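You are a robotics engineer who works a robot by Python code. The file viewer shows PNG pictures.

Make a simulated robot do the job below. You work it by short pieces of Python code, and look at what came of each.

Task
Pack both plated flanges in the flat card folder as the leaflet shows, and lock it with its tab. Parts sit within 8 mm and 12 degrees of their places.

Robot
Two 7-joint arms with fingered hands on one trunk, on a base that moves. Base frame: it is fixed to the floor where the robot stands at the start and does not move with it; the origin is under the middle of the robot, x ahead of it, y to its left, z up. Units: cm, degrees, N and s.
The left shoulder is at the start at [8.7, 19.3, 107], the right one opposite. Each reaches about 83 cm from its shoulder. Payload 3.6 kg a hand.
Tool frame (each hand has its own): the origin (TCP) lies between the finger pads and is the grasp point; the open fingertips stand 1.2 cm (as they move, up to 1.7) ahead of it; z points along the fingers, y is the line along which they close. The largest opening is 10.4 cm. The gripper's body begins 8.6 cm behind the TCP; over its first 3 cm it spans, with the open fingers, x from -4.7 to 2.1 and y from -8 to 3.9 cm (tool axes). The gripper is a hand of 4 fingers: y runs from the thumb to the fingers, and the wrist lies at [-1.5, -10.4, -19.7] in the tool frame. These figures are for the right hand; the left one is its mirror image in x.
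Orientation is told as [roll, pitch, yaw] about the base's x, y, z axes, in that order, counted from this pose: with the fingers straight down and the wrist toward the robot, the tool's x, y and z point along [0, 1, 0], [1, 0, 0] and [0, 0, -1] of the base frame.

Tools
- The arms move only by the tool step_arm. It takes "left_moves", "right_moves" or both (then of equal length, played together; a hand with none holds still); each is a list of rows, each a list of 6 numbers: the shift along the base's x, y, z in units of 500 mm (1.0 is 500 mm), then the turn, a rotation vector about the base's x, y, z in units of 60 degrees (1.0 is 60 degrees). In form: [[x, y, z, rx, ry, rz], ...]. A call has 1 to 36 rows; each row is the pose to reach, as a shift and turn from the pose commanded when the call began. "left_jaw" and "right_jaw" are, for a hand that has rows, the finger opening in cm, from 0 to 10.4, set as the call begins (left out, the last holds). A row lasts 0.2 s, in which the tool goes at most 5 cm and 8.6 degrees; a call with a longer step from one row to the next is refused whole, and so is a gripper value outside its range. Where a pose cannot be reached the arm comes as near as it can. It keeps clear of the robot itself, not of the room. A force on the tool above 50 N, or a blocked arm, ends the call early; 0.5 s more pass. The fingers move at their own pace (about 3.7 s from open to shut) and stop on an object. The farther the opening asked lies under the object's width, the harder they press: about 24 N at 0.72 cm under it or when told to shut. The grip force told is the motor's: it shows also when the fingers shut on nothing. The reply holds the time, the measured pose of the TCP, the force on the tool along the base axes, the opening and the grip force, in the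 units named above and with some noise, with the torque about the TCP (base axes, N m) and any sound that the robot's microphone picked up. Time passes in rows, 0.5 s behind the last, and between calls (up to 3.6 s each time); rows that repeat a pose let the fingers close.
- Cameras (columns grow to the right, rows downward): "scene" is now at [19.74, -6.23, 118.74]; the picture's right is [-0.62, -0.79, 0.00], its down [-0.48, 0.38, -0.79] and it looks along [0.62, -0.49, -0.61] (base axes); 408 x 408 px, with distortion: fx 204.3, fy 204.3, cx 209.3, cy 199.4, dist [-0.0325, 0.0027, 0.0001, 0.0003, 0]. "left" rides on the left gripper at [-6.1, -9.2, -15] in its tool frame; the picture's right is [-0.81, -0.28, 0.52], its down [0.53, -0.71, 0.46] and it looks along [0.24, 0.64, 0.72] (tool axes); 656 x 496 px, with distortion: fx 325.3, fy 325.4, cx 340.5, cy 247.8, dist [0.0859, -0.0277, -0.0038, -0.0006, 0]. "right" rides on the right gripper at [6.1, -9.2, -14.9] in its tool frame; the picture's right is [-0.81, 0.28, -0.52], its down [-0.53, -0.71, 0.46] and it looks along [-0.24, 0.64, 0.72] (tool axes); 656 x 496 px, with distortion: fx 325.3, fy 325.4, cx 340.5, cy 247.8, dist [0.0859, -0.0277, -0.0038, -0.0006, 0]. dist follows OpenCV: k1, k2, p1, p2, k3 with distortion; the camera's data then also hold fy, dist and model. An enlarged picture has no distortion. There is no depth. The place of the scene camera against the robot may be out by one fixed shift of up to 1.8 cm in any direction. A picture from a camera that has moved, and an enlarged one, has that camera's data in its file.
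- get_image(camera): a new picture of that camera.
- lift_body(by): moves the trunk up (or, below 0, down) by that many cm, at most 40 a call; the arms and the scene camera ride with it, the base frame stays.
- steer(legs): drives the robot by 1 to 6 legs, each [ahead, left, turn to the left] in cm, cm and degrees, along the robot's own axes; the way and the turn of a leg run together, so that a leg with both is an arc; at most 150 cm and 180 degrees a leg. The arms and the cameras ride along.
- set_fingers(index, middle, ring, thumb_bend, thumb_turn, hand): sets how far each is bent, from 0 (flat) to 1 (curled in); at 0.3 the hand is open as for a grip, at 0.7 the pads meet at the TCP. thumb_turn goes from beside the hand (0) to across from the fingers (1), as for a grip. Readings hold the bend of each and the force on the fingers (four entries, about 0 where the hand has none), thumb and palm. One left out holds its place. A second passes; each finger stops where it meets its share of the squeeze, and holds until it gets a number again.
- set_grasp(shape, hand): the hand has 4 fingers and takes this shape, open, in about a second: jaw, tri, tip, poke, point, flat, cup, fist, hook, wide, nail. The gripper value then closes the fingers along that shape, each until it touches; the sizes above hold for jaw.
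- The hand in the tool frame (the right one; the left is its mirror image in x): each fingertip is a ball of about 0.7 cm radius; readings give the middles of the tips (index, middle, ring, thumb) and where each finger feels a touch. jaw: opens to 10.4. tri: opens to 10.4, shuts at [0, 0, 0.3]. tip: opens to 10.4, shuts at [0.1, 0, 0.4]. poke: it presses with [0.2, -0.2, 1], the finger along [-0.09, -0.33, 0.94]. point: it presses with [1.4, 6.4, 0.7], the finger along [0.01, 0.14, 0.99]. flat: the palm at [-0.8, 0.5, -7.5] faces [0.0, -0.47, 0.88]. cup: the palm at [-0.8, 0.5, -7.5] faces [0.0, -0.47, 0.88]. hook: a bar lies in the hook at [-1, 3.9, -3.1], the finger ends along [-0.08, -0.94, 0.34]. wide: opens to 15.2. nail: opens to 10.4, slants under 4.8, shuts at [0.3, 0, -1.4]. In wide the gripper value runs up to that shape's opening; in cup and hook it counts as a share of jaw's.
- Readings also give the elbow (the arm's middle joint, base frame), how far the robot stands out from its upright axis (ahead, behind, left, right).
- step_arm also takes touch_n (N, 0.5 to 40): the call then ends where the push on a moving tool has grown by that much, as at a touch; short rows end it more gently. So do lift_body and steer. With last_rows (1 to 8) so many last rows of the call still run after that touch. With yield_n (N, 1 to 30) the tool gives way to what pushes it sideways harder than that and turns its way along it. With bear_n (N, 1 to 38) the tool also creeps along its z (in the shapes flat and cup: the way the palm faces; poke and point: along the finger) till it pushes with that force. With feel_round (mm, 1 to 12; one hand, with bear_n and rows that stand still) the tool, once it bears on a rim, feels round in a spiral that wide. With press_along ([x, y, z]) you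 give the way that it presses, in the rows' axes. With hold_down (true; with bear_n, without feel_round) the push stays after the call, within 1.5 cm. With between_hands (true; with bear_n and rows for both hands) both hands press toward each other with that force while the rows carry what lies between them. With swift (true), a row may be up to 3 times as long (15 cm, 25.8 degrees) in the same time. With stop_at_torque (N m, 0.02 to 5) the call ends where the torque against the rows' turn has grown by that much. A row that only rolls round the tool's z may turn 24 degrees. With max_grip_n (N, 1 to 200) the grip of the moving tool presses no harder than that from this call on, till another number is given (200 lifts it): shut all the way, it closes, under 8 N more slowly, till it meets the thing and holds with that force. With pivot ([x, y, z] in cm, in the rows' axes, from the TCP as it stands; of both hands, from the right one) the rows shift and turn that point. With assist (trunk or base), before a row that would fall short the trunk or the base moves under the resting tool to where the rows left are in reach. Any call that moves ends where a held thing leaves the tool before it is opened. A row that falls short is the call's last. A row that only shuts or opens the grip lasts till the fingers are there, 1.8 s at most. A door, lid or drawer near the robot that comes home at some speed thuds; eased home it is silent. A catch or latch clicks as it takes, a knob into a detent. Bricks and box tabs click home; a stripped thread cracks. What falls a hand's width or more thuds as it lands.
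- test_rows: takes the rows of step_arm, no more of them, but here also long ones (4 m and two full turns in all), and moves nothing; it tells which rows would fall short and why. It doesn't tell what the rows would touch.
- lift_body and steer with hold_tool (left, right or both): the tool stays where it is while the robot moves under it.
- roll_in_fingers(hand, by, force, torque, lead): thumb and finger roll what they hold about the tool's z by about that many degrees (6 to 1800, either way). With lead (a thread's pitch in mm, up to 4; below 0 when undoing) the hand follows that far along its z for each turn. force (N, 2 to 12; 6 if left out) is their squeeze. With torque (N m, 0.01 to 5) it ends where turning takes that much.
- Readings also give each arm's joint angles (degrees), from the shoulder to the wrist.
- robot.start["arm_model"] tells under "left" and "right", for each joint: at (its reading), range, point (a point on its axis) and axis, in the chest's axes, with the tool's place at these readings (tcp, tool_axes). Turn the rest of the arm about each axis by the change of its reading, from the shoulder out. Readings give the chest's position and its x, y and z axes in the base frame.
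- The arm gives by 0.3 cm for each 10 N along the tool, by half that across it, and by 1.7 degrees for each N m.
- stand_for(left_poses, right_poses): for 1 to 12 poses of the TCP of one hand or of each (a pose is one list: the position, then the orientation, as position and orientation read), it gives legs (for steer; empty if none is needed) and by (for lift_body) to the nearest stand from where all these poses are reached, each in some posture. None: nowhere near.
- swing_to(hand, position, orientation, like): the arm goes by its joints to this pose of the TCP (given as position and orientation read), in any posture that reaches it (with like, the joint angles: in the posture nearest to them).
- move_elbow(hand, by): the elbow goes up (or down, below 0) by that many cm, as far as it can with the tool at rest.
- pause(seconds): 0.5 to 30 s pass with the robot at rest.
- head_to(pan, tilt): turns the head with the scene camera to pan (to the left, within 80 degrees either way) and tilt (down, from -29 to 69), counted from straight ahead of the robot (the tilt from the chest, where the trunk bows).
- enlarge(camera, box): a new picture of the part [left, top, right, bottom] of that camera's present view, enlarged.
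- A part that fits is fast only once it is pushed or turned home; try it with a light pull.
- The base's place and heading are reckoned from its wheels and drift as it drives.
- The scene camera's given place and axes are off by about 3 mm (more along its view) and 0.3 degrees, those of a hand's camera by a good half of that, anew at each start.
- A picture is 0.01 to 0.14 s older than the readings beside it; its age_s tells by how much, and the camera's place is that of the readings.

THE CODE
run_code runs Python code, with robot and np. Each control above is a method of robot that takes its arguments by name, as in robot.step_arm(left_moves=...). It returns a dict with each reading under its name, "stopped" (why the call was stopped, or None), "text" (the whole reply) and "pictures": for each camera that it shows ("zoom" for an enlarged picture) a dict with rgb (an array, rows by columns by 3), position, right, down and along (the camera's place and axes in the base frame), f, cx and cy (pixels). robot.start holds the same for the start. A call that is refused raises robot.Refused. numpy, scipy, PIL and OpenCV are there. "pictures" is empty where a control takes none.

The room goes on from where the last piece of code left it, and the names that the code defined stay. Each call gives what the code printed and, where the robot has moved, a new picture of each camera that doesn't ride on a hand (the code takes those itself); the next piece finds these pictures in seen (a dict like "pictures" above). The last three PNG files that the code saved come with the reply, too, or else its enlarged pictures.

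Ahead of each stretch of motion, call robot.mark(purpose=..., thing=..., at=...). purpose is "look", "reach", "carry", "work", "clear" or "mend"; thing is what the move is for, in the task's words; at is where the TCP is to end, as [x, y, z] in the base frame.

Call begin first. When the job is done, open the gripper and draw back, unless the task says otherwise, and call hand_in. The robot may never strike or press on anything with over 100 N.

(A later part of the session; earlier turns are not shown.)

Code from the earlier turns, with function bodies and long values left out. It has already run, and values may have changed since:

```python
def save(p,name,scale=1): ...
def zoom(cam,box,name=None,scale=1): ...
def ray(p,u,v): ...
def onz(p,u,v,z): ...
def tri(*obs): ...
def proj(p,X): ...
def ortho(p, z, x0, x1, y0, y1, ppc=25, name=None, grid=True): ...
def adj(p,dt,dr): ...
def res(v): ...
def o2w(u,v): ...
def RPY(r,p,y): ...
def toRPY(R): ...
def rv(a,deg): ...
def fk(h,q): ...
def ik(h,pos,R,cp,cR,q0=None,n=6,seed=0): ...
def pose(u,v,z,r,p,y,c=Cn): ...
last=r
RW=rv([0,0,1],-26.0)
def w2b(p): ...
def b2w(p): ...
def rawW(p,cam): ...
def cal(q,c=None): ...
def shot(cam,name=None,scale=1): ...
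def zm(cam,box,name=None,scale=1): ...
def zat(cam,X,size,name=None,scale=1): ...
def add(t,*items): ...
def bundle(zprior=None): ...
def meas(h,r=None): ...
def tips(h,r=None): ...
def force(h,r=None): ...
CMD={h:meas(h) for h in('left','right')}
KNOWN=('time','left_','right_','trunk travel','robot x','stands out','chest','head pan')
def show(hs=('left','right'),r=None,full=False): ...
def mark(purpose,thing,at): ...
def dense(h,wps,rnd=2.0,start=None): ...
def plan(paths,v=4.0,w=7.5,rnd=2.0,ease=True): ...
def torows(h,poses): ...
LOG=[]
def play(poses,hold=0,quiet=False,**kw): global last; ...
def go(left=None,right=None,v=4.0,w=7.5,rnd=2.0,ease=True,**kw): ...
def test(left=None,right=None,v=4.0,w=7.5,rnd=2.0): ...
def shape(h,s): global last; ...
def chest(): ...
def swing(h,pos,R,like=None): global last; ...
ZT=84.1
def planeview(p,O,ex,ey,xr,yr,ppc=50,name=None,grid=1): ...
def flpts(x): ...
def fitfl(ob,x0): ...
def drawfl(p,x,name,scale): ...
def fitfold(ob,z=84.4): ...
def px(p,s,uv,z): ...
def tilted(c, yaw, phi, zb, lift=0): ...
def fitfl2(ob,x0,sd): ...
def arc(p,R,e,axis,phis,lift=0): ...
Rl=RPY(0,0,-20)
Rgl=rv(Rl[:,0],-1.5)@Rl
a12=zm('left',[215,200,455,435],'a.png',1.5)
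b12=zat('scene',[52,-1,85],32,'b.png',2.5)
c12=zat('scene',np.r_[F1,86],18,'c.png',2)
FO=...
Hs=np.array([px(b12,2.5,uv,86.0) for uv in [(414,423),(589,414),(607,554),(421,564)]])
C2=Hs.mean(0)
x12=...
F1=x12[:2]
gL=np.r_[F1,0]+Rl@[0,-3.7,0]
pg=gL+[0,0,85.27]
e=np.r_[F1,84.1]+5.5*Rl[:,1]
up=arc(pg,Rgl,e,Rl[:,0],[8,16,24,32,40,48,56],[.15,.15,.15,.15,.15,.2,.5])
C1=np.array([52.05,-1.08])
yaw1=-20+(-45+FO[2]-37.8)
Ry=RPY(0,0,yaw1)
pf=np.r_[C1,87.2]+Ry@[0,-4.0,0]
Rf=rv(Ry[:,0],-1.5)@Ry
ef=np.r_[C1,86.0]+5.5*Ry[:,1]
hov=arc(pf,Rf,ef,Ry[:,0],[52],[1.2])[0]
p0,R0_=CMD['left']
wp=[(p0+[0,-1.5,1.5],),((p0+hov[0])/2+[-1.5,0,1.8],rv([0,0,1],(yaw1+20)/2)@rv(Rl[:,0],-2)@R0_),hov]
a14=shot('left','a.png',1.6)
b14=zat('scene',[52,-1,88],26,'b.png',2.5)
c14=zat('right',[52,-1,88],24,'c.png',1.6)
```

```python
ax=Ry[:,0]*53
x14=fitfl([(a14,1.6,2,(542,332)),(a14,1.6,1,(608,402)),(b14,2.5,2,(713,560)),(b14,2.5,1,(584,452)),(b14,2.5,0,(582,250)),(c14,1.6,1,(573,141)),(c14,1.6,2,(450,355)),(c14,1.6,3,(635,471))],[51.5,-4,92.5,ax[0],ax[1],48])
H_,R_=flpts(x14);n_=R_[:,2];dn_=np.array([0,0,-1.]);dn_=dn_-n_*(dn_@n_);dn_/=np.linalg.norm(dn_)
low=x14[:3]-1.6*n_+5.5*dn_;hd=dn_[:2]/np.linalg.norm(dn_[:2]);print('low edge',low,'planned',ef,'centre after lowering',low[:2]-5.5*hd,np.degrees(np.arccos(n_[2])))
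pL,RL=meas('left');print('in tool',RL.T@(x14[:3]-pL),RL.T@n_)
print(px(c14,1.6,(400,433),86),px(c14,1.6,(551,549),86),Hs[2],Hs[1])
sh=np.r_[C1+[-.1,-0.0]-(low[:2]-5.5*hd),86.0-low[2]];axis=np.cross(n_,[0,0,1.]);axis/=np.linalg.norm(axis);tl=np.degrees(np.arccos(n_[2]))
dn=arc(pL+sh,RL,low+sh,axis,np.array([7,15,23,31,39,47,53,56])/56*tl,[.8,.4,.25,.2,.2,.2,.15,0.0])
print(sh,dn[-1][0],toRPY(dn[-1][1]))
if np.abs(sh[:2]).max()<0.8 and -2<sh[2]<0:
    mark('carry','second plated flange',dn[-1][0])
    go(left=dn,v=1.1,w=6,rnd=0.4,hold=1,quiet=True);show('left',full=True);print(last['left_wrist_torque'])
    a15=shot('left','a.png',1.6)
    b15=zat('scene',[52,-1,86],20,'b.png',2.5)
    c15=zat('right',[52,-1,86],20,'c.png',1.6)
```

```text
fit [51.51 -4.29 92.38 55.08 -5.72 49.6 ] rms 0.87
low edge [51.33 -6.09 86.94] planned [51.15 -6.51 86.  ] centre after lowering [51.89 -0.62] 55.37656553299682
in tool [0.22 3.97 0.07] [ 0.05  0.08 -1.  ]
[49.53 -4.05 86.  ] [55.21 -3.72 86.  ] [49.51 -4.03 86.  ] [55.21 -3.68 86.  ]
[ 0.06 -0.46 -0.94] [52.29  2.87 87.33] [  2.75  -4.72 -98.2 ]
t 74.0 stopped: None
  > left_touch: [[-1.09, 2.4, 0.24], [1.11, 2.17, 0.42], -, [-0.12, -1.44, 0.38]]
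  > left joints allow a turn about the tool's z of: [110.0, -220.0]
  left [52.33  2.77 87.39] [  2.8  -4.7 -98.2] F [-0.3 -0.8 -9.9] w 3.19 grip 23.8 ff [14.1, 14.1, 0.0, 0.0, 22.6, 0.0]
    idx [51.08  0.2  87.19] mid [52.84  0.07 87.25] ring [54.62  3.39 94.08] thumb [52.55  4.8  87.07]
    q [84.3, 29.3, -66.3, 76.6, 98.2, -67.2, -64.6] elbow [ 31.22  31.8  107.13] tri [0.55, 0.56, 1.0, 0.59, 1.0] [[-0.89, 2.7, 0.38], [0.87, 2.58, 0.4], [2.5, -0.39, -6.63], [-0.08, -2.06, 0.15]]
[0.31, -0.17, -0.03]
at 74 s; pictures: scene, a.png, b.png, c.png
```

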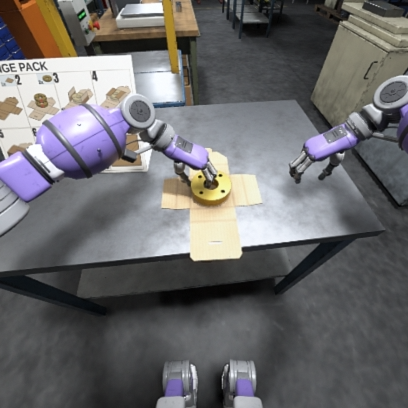

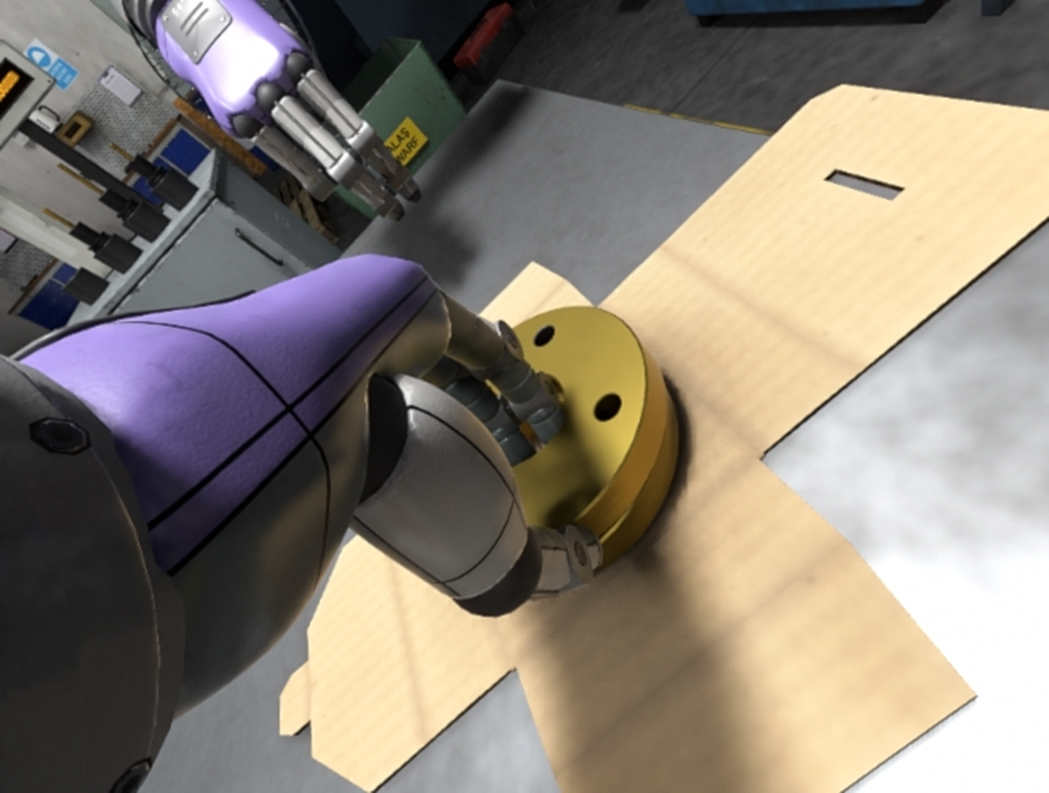

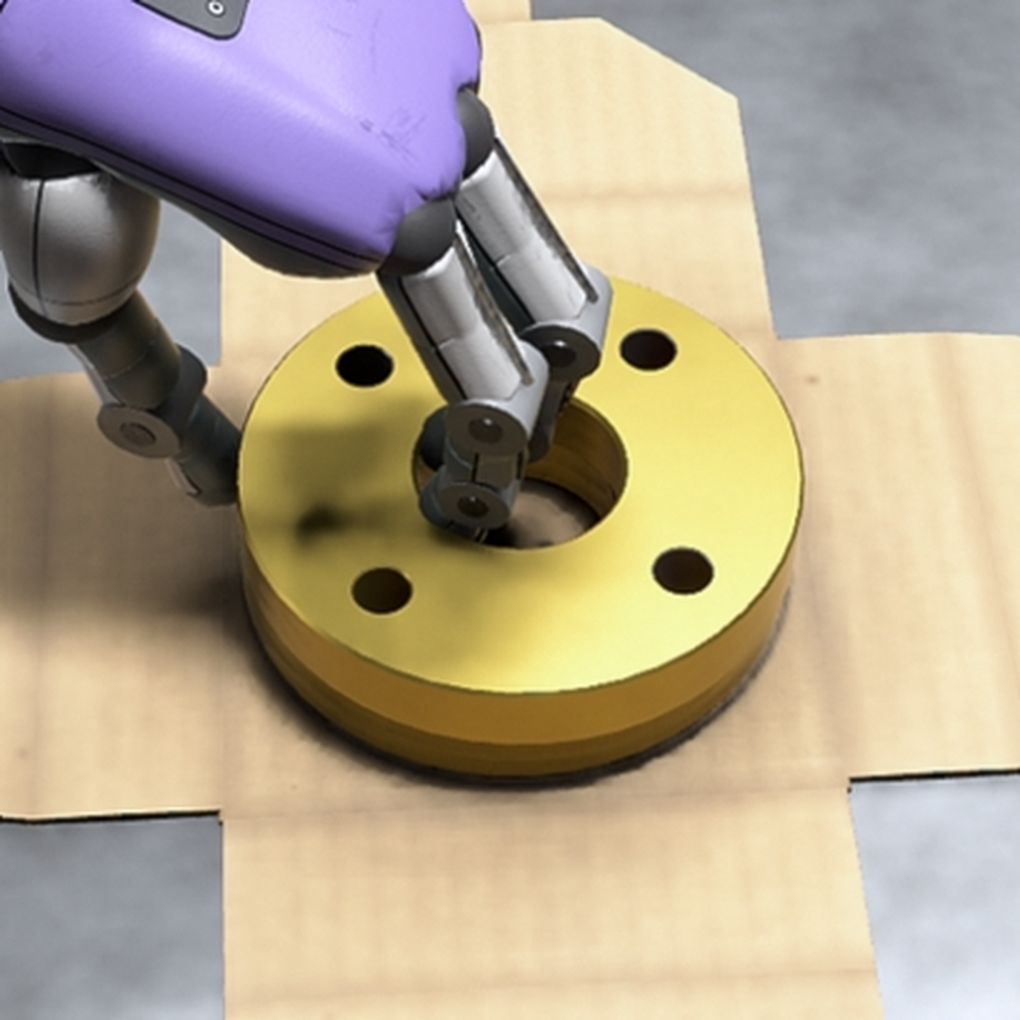

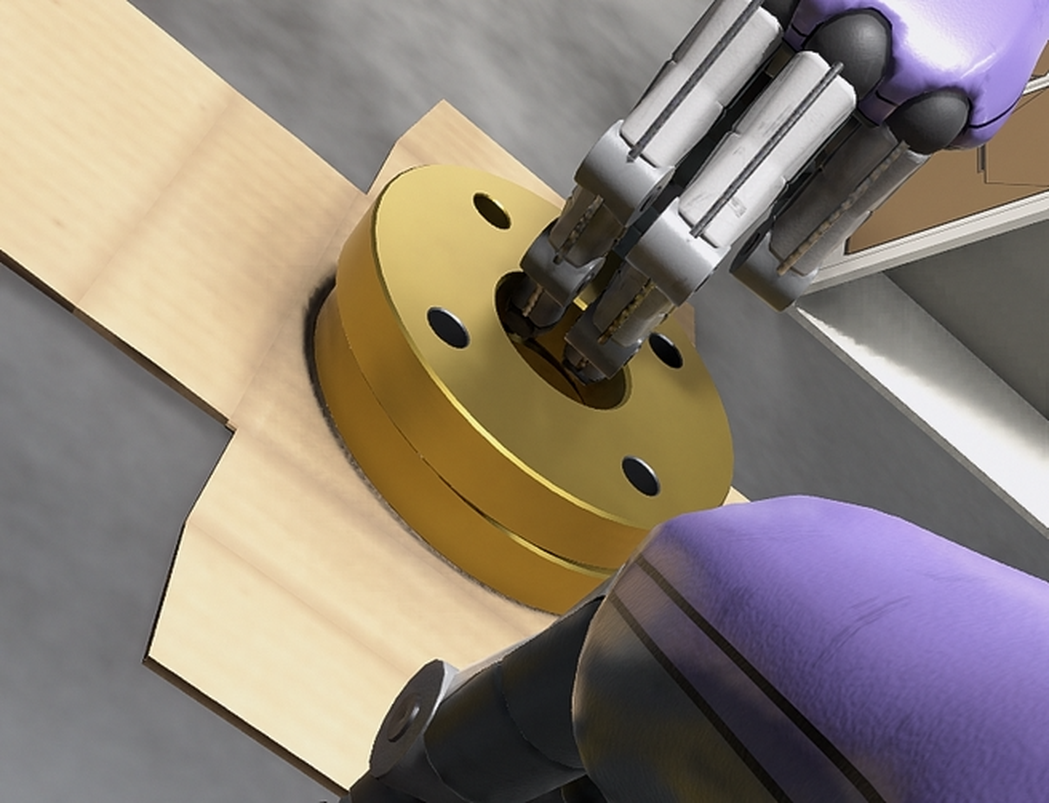

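```python
x15=fitfl([(a15,1.6,2,(544,336)),(a15,1.6,1,(608,407)),(b15,2.5,2,(683,570)),(b15,2.5,1,(382,590)),(b15,2.5,0,(364,365)),(b15,2.5,3,(648,349)),(c15,1.6,1,(492,210)),(c15,1.6,2,(448,327)),(c15,1.6,3,(641,476))],[52,-1,87.7,0,0,48])
d_=np.clip(C1-x15[:2],-.4,.4);print(d_)
go(left=[(CMD['left'][0]+np.r_[d_,-0.1],),(CMD['left'][0]+np.r_[d_,-0.42],)],v=0.25,rnd=0,ease=False,quiet=True);show('left')
if force('left')[2]>-6:
    mark('clear','second plated flange',[51,12,90])
    go(left=[(CMD['left'][0],)],left_jaw=5.0,hold=2,quiet=True);show('left')
b15=zat('scene',[52,-1,86],20,'b.png',2.5)
c15=zat('right',[52,-1,86],20,'c.png',1.6)
```

```text
fit [51.77 -1.14 87.63  0.62  0.3  49.7 ] rms 0.48
[0.28 0.06]
t 74.8 stopped: None
  > left_touch: [[-1.07, 2.38, 0.41], [1.14, 2.11, 0.3], -, [0.02, -1.54, 0.27]]
  > left joints allow a turn about the tool's z of: [110.0, -150.0]
  left [52.45  2.87 87.22] [  2.8  -4.8 -98.1] F [-0.5 -0.  -5.6] w 3.07 grip 24.9 ff [12.0, 12.8, 0.1, 0.1, 20.9, 0.0]
    idx [51.3   0.42 86.99] mid [52.96  0.17 87.08] ring [54.73  3.51 93.91] thumb [52.67  4.92 86.81]
t 77.2 stopped: None
  > left_mean force: [0.03, 0.43, -1.41]
  > right_mean force: [-0.02, 0.02, 0.08]
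  > left joints allow a turn about the tool's z of: [110.0, -150.0]
  left [52.46  2.88 87.22] [  2.5  -4.8 -98.3] F [ 0.5 -1.4  0.1] w 5.05 grip 0.0 ff [0.1, 0.0, 0.0, 0.0, 0.0, 0.0]
    idx [51.14 -0.23 86.96] mid [52.91 -0.56 87.1 ] ring [54.8   3.74 92.85] thumb [52.92  6.13 86.61]
at 77 s; pictures: scene, b.png, c.png
```

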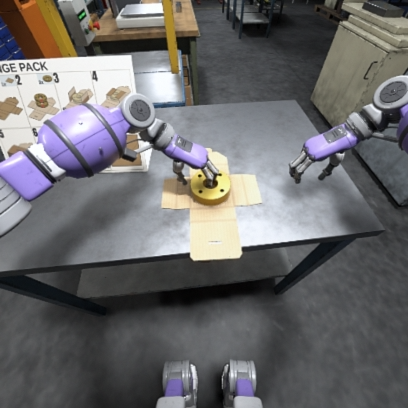

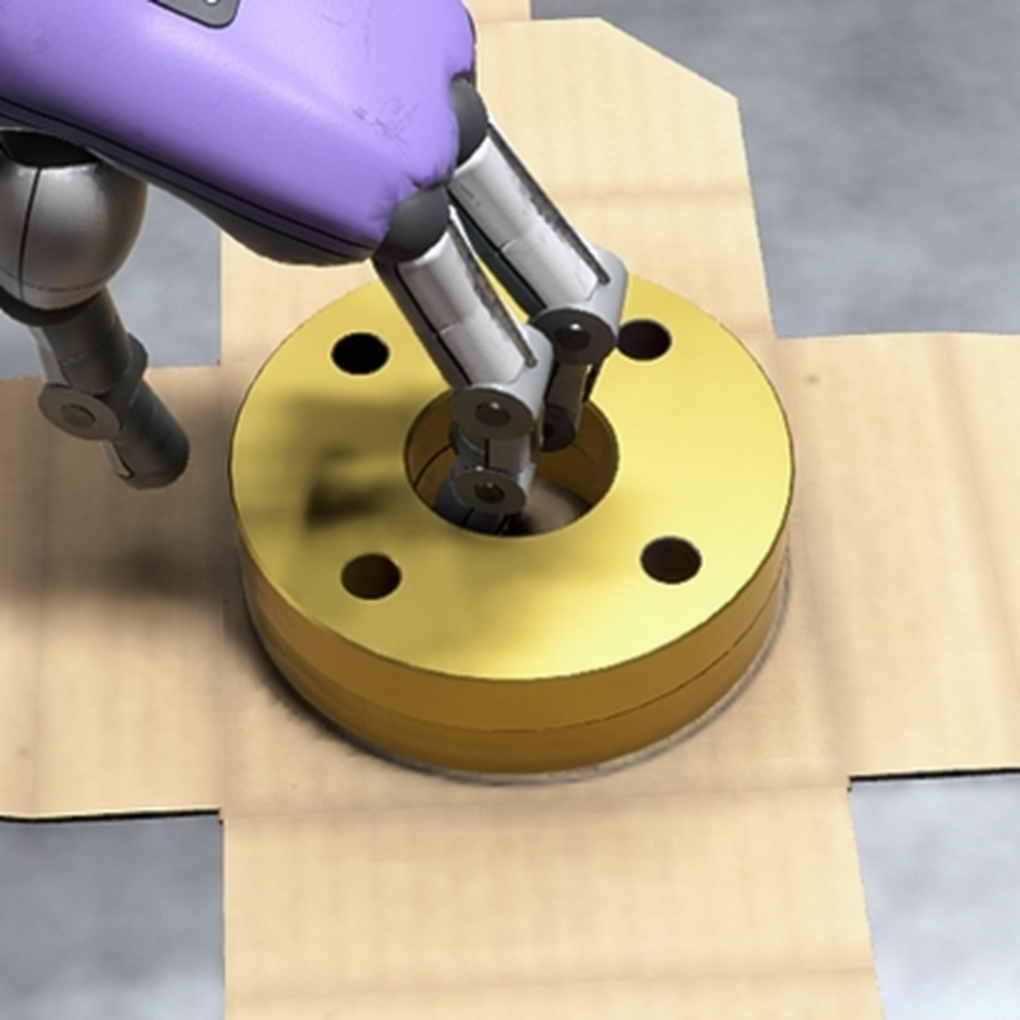

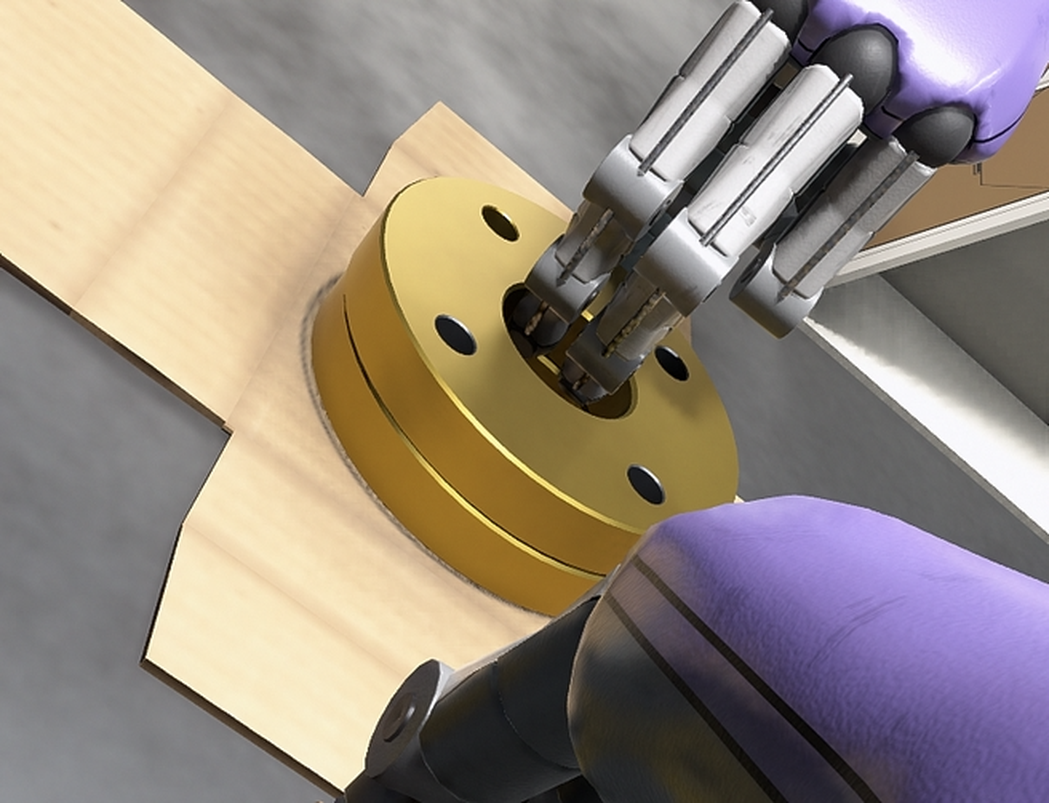

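```python
def RF(): return rv([0,0,1],FO[2])
def fw(u,v,z): return np.r_[FO[:2],ZT]+RF()@[u,v,z]
def wf(p): return (np.array(p)-np.r_[FO[:2],ZT])@RF()
def FR(r,p,y): return RF()@RPY(r,p,y)
def fshow(hs=('left','right'),full=False):
    if isinstance(hs,str): hs=[hs]
    r=last;print('t',r['time'],'stopped:',r['stopped'])
    for ln in r['text'].split('\n'):
        if not ln.startswith(KNOWN+('left joints','right joints','stopped')): print('  >',ln)
    for h in hs:
        p,R=meas(h);t=wf(tips(h));mf=r.get(h+'_mean force')
        print(' ',h,wf(p),toRPY(RF().T@R).round(1),'F',(RF().T@force(h)).round(1),'mean',None if mf is None else (RF().T@RW.T@np.array(mf)).round(1),'w',r[h+'_width'],'grip',r[h+'_grip_force'],'ff',r[h+'_finger forces'])
        print('    idx',t[0],'mid',t[1],'ring',t[2],'thumb',t[3])
        tc=r.get(h+'_touch')
        if tc is not None:
            for nm_,c_ in zip(('idx','mid','ring','thumb'),tc):
                if isinstance(c_,(list,tuple,np.ndarray)) and len(c_)==3: print('    touch',nm_,wf(p+R@np.array(c_,float)),'tool',c_)
        if full: print('    q',r[h+'_joint angles'],r[h+'_shape'],r[h+'_bend'],r[h+'_fingertips'])
print(LOG[-2].get('left_touch'))
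mark('reach','side flaps of the folder',fw(0,11.5,1))
shape('right','nail');fshow('right',True)
go(left=[(CMD['left'][0]+[0,0,3.2],),(fw(0,12,6),FR(0,0,-90))],right=[(fw(0,-12,4),FR(0,0,90))],right_jaw=4.4,v=2.0,rnd=1.0,quiet=True)
shape('left','nail')
go(left=[(fw(0,12,2.2),FR(0,-4,-90))],right=[(fw(0,-12,2.2),FR(0,-4,90))],left_jaw=4.4,v=0.5,quiet=True);fshow(full=True)
b16=zat('scene',fw(0,0,3),38,'a.png',2.5)
zl=zat('left',tips('left')[3],7,'b.png',1.3)
zr=zat('scene',tips('right')[3]+[0,2.5,1],10,'c.png',2)
```

```text
[[-1.07, 2.38, 0.41], [1.14, 2.11, 0.3], None, [0.02, -1.54, 0.27]]
t 78.2 stopped: None
  right [ -1.45 -25.81   5.82] [-0.  -0.1 89.6] F [-0.2 -0.4  0.4] mean None w 9.39 grip 0.0 ff [0.1, 0.0, 0.0, 0.1, 0.1, 0.1]
    idx [ -1.5  -20.32   5.48] mid [ -0.49 -26.21  10.01] ring [  1.06 -26.58  11.43] thumb [ -1.47 -31.68   5.68]
    q [85.3, 50.8, -61.1, 70.5, 107.7, -81.6, -80.8] nail [0.32, 0.9, 0.95, 0.35, 0.98] [[0.09, 5.49, 0.35], [-0.96, -0.39, -4.19], [-2.51, -0.74, -5.61], [-0.02, -5.87, 0.13]]
t 84.2 stopped: None
  left [ 0.   11.88  2.32] [  0.   -3.9 -90. ] F [ 0.1  0.4 -0.2] mean None w 4.4 grip 0.1 ff [0.1, 0.0, 0.0, 0.0, 0.0, 0.1]
    idx [-0.13  9.11  3.9 ] mid [ 0.93 12.6   7.01] ring [ 2.53 12.96  7.7 ] thumb [-0.02 14.89  3.66]
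    q [79.8, 41.3, -63.6, 83.2, 98.8, -64.2, -59.0] nail [0.62, 0.93, 0.95, 0.41, 1.0] [[-0.13, 2.87, -1.39], [0.93, -0.4, -4.73], [2.53, -0.71, -5.44], [-0.02, -2.91, -1.54]]
  right [  0.07 -12.1    2.1 ] [-0.2 -3.9 90. ] F [-0.2  0.1 -0.2] mean None w 4.41 grip 0.1 ff [0.1, 0.1, 0.0, 0.1, 0.0, 0.0]
    idx [-0.03 -9.34  3.69] mid [  0.85 -12.87   6.75] ring [  2.56 -13.22   7.66] thumb [ -0.07 -15.19   3.41]
    q [82.1, 38.1, -63.3, 73.7, 102.6, -70.8, -70.8] nail [0.62, 0.93, 0.95, 0.4, 1.0] [[0.09, 2.86, -1.4], [-0.8, -0.45, -4.69], [-2.51, -0.74, -5.61], [0.13, -3.0, -1.52]]
at 84 s; pictures: scene, a.png, b.png, c.png
```

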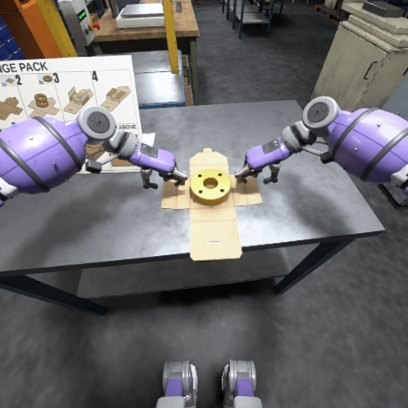

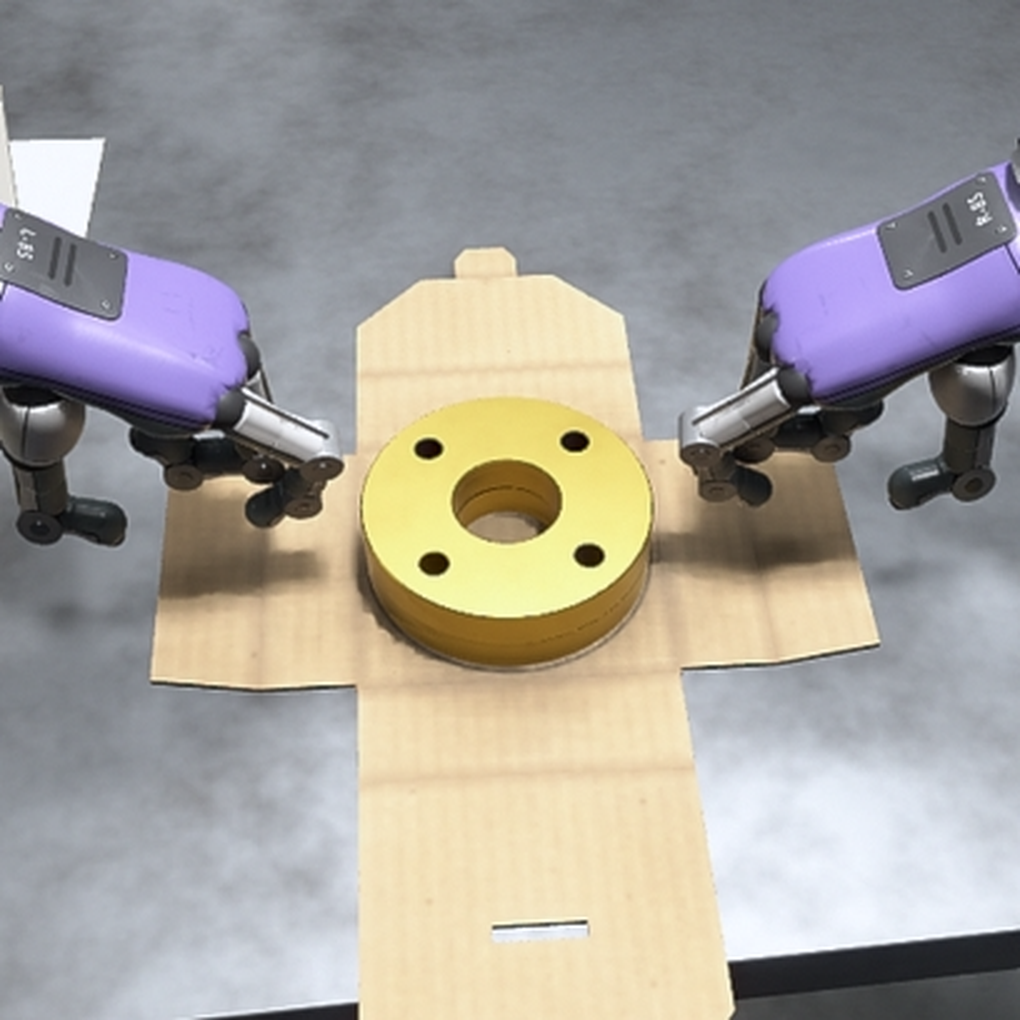

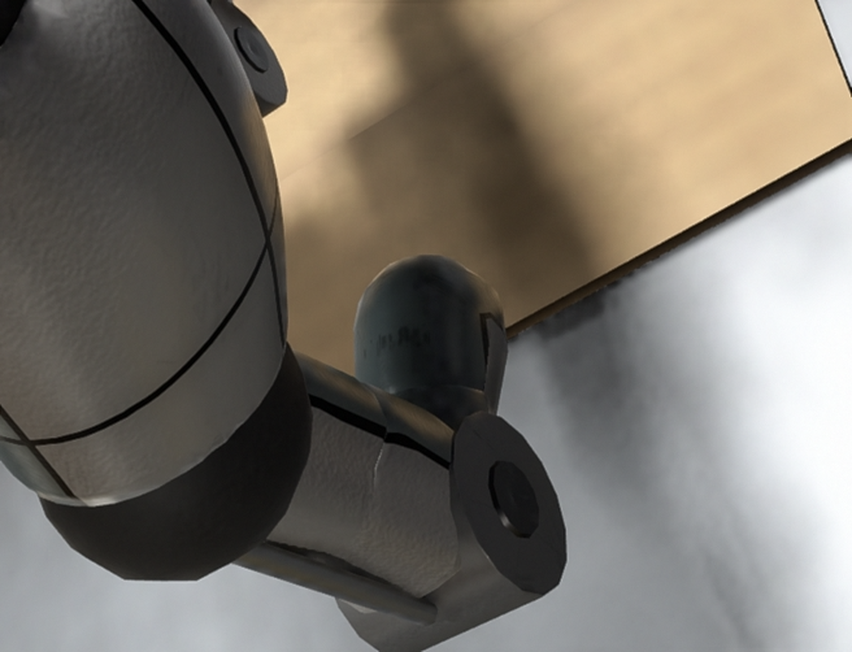

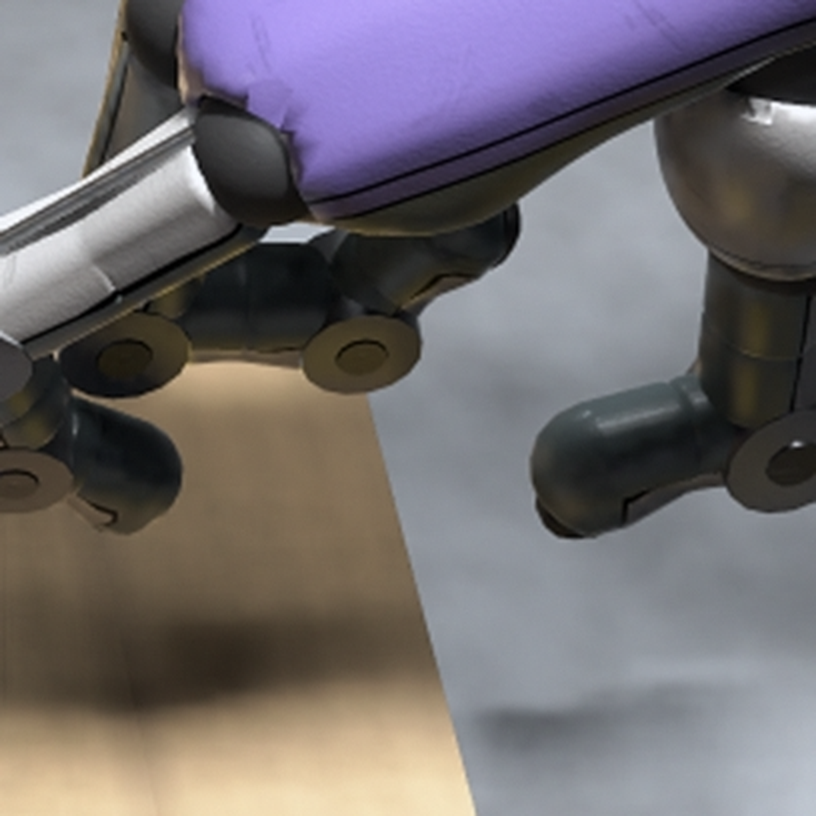

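```python
pR,RR=meas('right');z_=zat('scene',pR+[0,0,4],18)
planeview(z_,pR+RR@[.75,0,0],-RR[:,1],RR[:,2],(-8,8),(-11,2),60,'a.png')
pL,RL=meas('left');z_=zat('left',pL+[0,0,3],16)
planeview(z_,pL+RL@[-.75,0,0],RL[:,1],RL[:,2],(-8,8),(-11,2),60,'b.png')
z_=zat('left',pR+[0,0,3],12,'c.png',1.5)
print([wf(px(b16,2.5,uv,87.6)) for uv in [(428,448),(575,441),(589,555),(434,563)]])
```

```text
[array([2.95, 3.  , 3.5 ]), array([ 2.95, -2.7 ,  3.5 ]), array([-2.72, -2.69,  3.5 ]), array([-2.73,  2.97,  3.5 ])]
at 84 s; pictures: a.png, b.png, c.png
```

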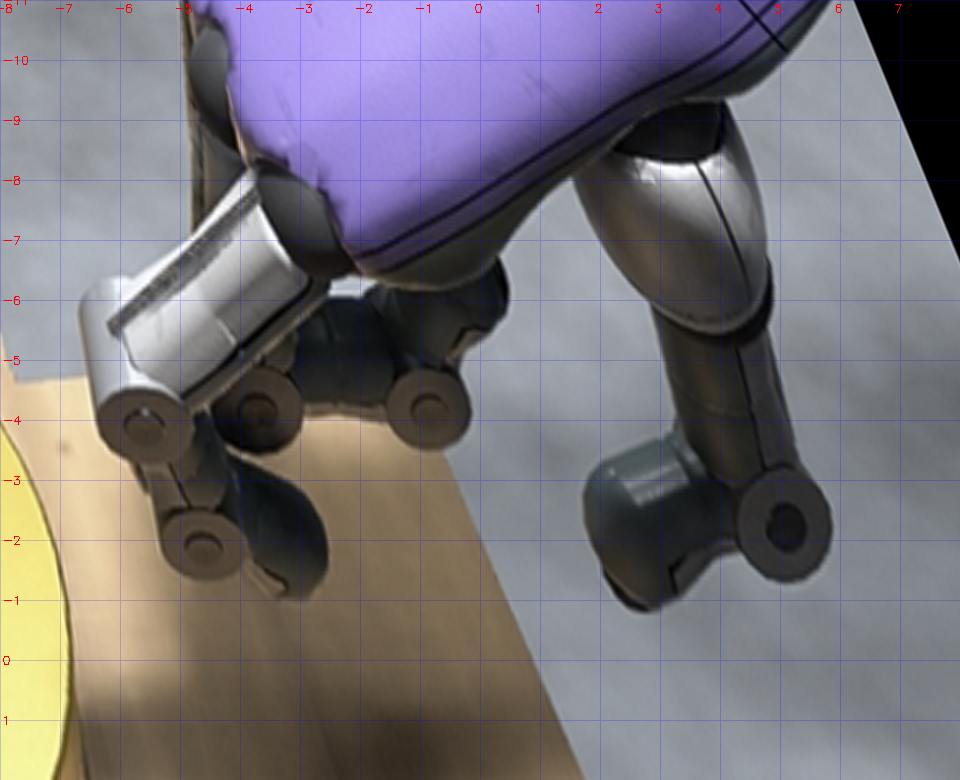

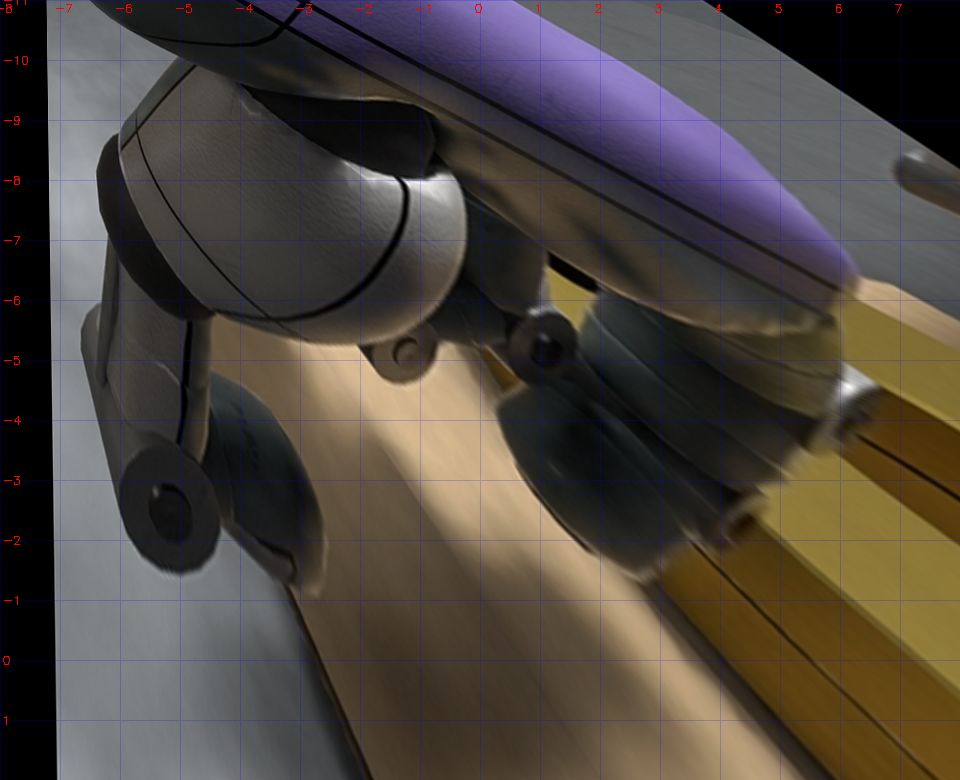

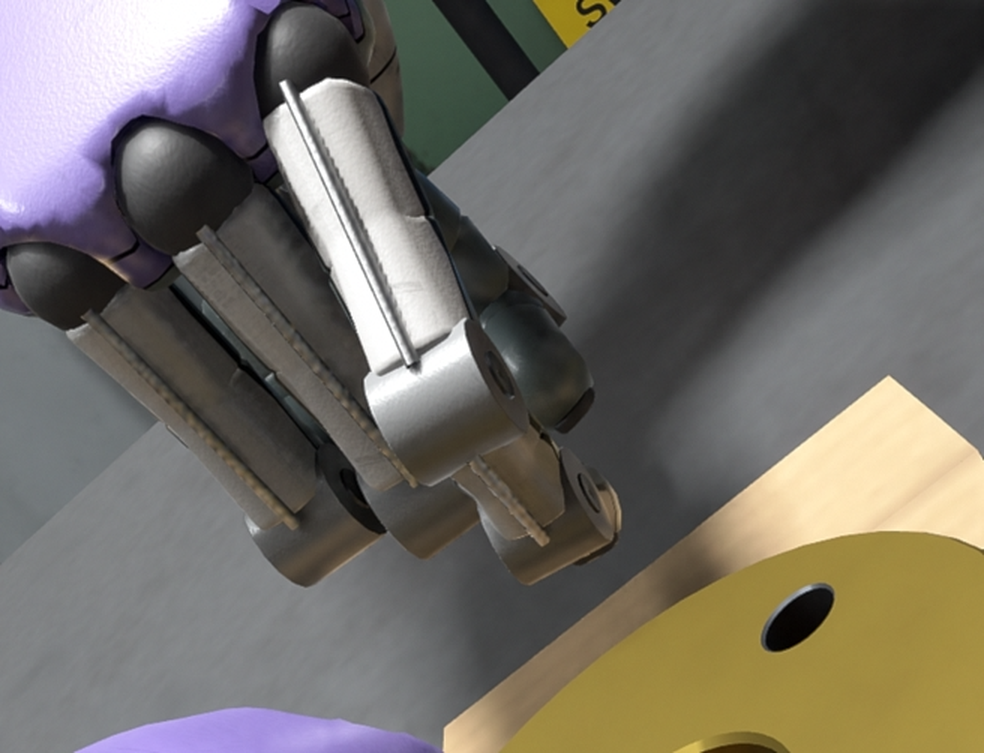

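```python
def fingers(h,**kw):
    global last
    last=robot.set_fingers(hand=h,**kw);LOG.append(last)
mark('reach','side flaps of the folder',fw(0,-12,-0.5))
fingers('right',index=0.95);fingers('left',index=0.95);fshow(full=True)
def tipoff(h,k): return np.array(last[h+'_fingertips'][k],float)
TH={h:tipoff(h,3) for h in('left','right')}
def at(h,off,uvz,R): return (fw(*uvz)-R@off,R)
SG={'left':1,'right':-1}
def sidepose(h,v,z,pitch,u=0): return at(h,TH[h],(u,SG[h]*v,z),FR(0,pitch,-90*SG[h]))
if abs(TH['right'][1]+3)<0.4 and abs(TH['left'][1]+3)<0.4:
    go(left=[sidepose('left',15.0,1.5,-8)],right=[sidepose('right',15.0,1.5,-8)],v=1.0,quiet=True)
    go(right=[sidepose('right',15.0,0.5,-8)],v=0.12,ease=False,touch_n=2.5,quiet=True);fshow(full=True)
    zr=zat('scene',tips('right')[3]+[0,1,0],8,'c.png',2)
```

```text
t 86.8 stopped: None
  left [-0.02 11.88  2.31] [  0.   -3.9 -90. ] F [-0.9 -0.8 -1.5] mean [-0.1  0.2  0. ] w 1.82 grip 0.0 ff [0.1, 0.0, 0.0, 0.1, 0.0, 0.0]
    idx [-0.68 12.06  5.35] mid [ 0.91 12.6   7.  ] ring [ 2.51 12.96  7.69] thumb [-0.04 14.89  3.65]
    q [79.8, 41.4, -63.6, 83.2, 98.8, -64.2, -59.0] fingers [0.83, 0.93, 0.95, 0.41, 1.0] [[-0.66, 0.03, -3.04], [0.93, -0.4, -4.73], [2.53, -0.71, -5.44], [-0.02, -2.91, -1.54]]
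  right [  0.07 -12.08   2.1 ] [-0.2 -3.8 90. ] F [-0.1 -0.1  0. ] mean [ 0.   0.1 -0.2] w 2.39 grip 0.1 ff [0.0, 0.0, 0.1, 0.0, 0.1, 0.1]
    idx [ -0.36 -13.55   6.97] mid [  0.85 -12.85   6.75] ring [  2.56 -13.2    7.66] thumb [ -0.07 -15.18   3.42]
    q [82.1, 38.1, -63.3, 73.7, 102.6, -70.8, -70.7] fingers [0.95, 0.93, 0.95, 0.4, 1.0] [[0.41, -1.14, -4.96], [-0.8, -0.45, -4.69], [-2.51, -0.74, -5.61], [0.13, -3.0, -1.52]]
t 90.2 stopped: stopped in row 9 (right hand): the force on the tool changed by as much as was asked; the commanded pose now lies on the row's line, as far along as the tool got
  left [-0.16 11.92  0.49] [ -0.1  -8.1 -90.1] F [-0.3 -0.2  0. ] mean None w 2.32 grip 0.1 ff [0.0, 0.0, 0.0, 0.0, 0.0, 0.0]
    idx [-0.57 13.85  5.17] mid [ 0.78 12.98  5.11] ring [ 2.38 13.38  5.77] thumb [-0.17 15.02  1.6 ]
    q [76.1, 41.0, -61.5, 80.3, 102.3, -62.4, -65.3] fingers [0.95, 0.93, 0.95, 0.41, 1.0] [[-0.42, -1.25, -4.9], [0.93, -0.4, -4.73], [2.53, -0.71, -5.44], [-0.02, -2.91, -1.54]]
  right [  0.04 -11.7   -0.42] [ 0.  -8.  90.1] F [ 0.1 -0.4  0.6] mean None w 2.41 grip 0.6 ff [0.0, 0.1, 0.1, 0.0, 0.3, 0.0]
    idx [ -0.37 -13.52   4.33] mid [  0.84 -12.79   4.16] ring [  2.55 -13.21   5.03] thumb [ -0.09 -14.88   0.67]
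    q [78.6, 36.3, -61.2, 68.3, 105.5, -70.1, -77.6] fingers [0.95, 0.93, 0.95, 0.4, 1.0] [[0.41, -1.14, -4.96], [-0.8, -0.45, -4.69], [-2.51, -0.74, -5.61], [0.13, -3.0, -1.52]]
at 90 s; pictures: scene, c.png
```

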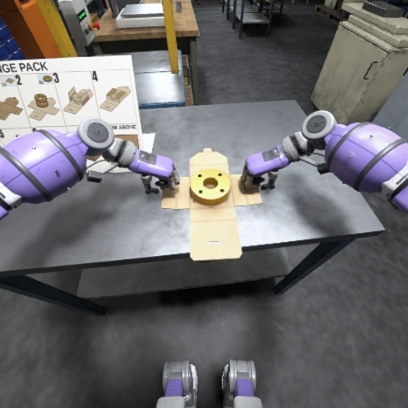

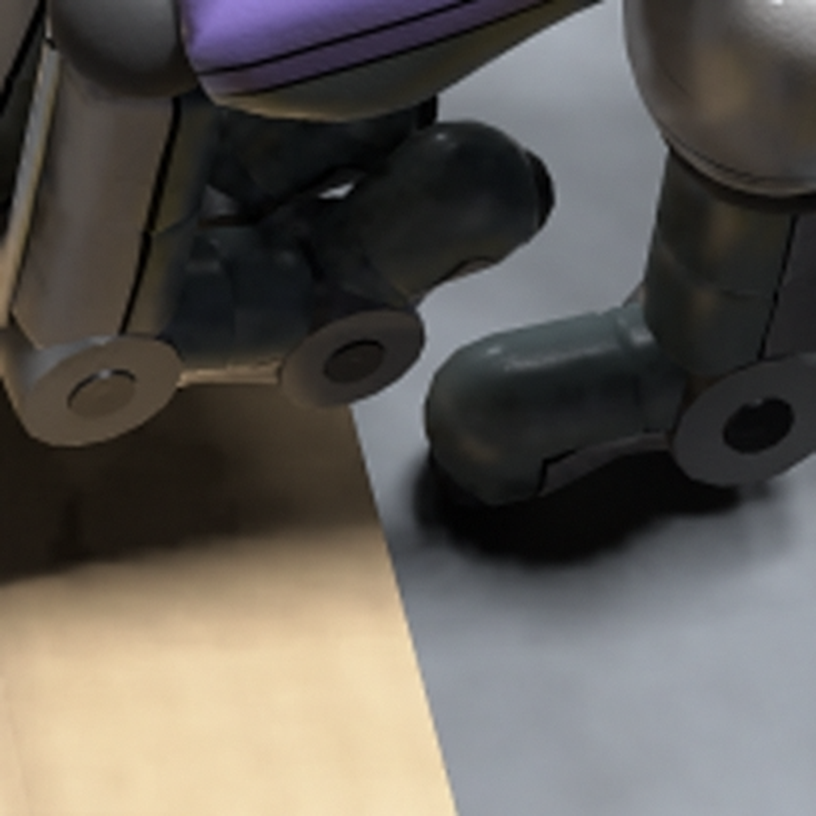

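```python
mark('work','right side flap',fw(0,-10.5,-0.5))
go(right=[(CMD['right'][0]+RF()@[0,0.95,-0.08],)],v=0.15,ease=False,bear_n=2.5,press_along=[0,0,-1],hold=2,quiet=True);fshow('right',full=True)
zr=zat('scene',tips('right')[3]+[0,1,0],8,'c.png',2)
zr=zat('right',tips('right')[3]+[0,1,0],8,'b.png',1.4)
```

```text
t 92.2 stopped: None
  right [  0.34 -11.01  -0.31] [ 0.  -7.8 89.9] F [ 0.1 -4.   4.2] mean [-0.  -3.4  3.4] w 2.44 grip 3.2 ff [0.0, 0.0, 0.1, 0.0, 5.7, 0.0]
    idx [ -0.08 -12.81   4.45] mid [  1.13 -12.09   4.28] ring [  2.84 -12.51   5.15] thumb [  0.2  -14.19   0.79]
    touch thumb [  0.47 -14.06  -0.04] tool [-0.14, -2.99, -0.68]
    q [78.7, 35.4, -61.4, 68.6, 104.7, -69.6, -76.5] fingers [0.95, 0.93, 0.95, 0.4, 1.0] [[0.41, -1.14, -4.96], [-0.8, -0.45, -4.69], [-2.51, -0.74, -5.61], [0.13, -3.0, -1.52]]
at 92 s; pictures: scene, c.png, b.png
```

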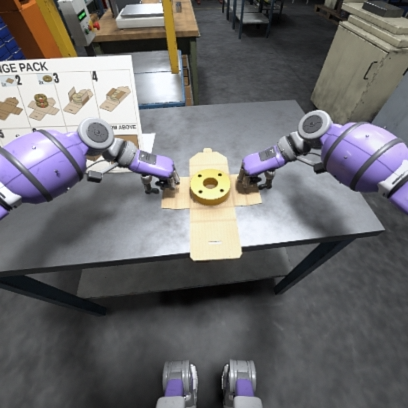

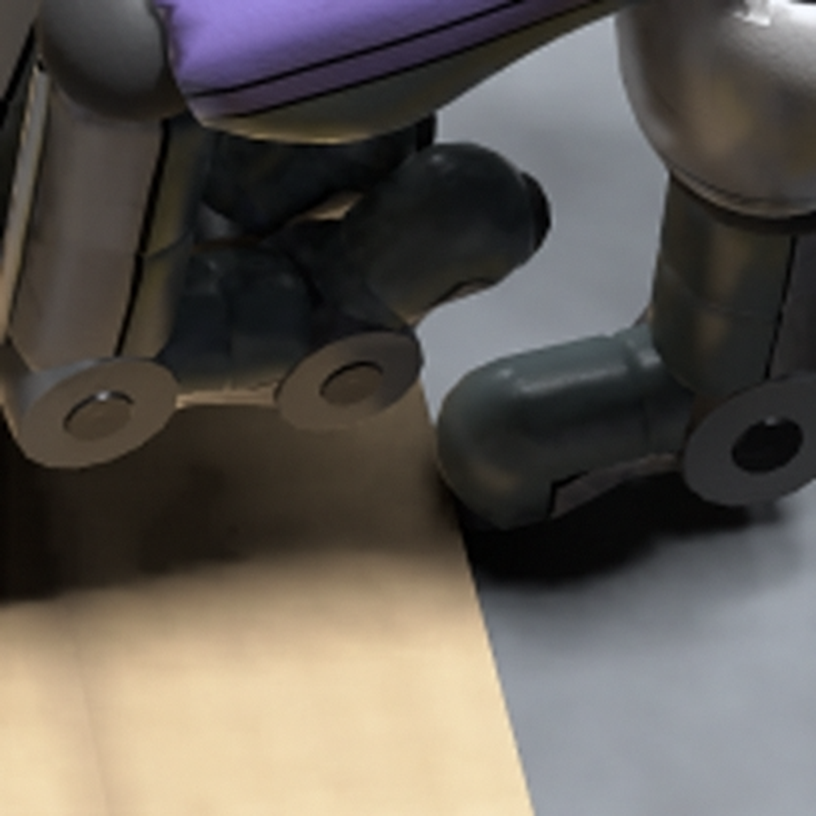

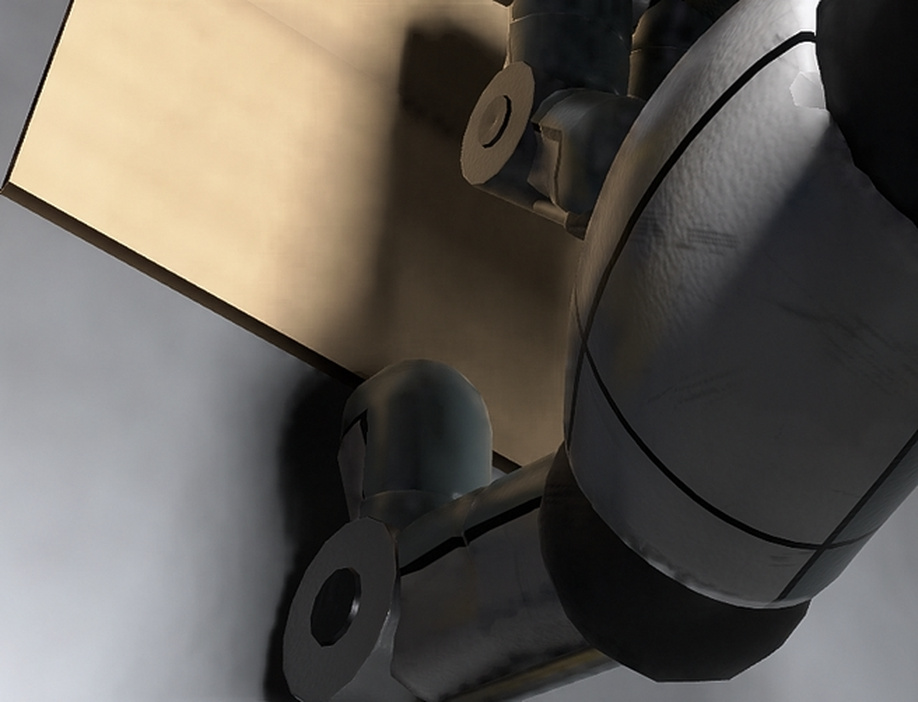

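```python
def tipcmd(h,off): return wf(CMD[h][0]+CMD[h][1]@off)
t0=tipcmd('right',TH['right']);print(t0)
go(right=[sidepose('right',-t0[1]-0.55,t0[2]+0.03,-14,u=t0[0])],v=0.15,w=2,ease=False,hold=2,quiet=True);fshow('right',full=True)
zr=zat('scene',fw(0,-13,0.5),8,'c.png',2)
zr=zat('right',fw(0,-13,0.5),8,'b.png',1.4)
```

```text
[  0.21 -14.12   0.64]
t 93.7 stopped: None
  right [  0.3  -10.6    0.08] [ -0.1 -13.4  89.8] F [-1.  -8.1  3.9] mean [-0.1 -7.9  4.5] w 2.54 grip 5.6 ff [0.1, 0.0, 0.0, 0.0, 11.2, 0.0]
    idx [ -0.13 -12.86   4.64] mid [  1.08 -12.13   4.54] ring [  2.79 -12.63   5.37] thumb [  0.07 -14.07   0.62]
    touch thumb [  0.5  -13.61  -0.07] tool [-0.22, -2.96, -0.55]
    q [76.6, 35.0, -58.2, 66.4, 109.1, -70.2, -80.7] fingers [0.95, 0.93, 0.95, 0.39, 1.0] [[0.41, -1.14, -4.96], [-0.8, -0.45, -4.69], [-2.51, -0.74, -5.61], [0.21, -3.25, -1.33]]
at 94 s; pictures: scene, c.png, b.png
```

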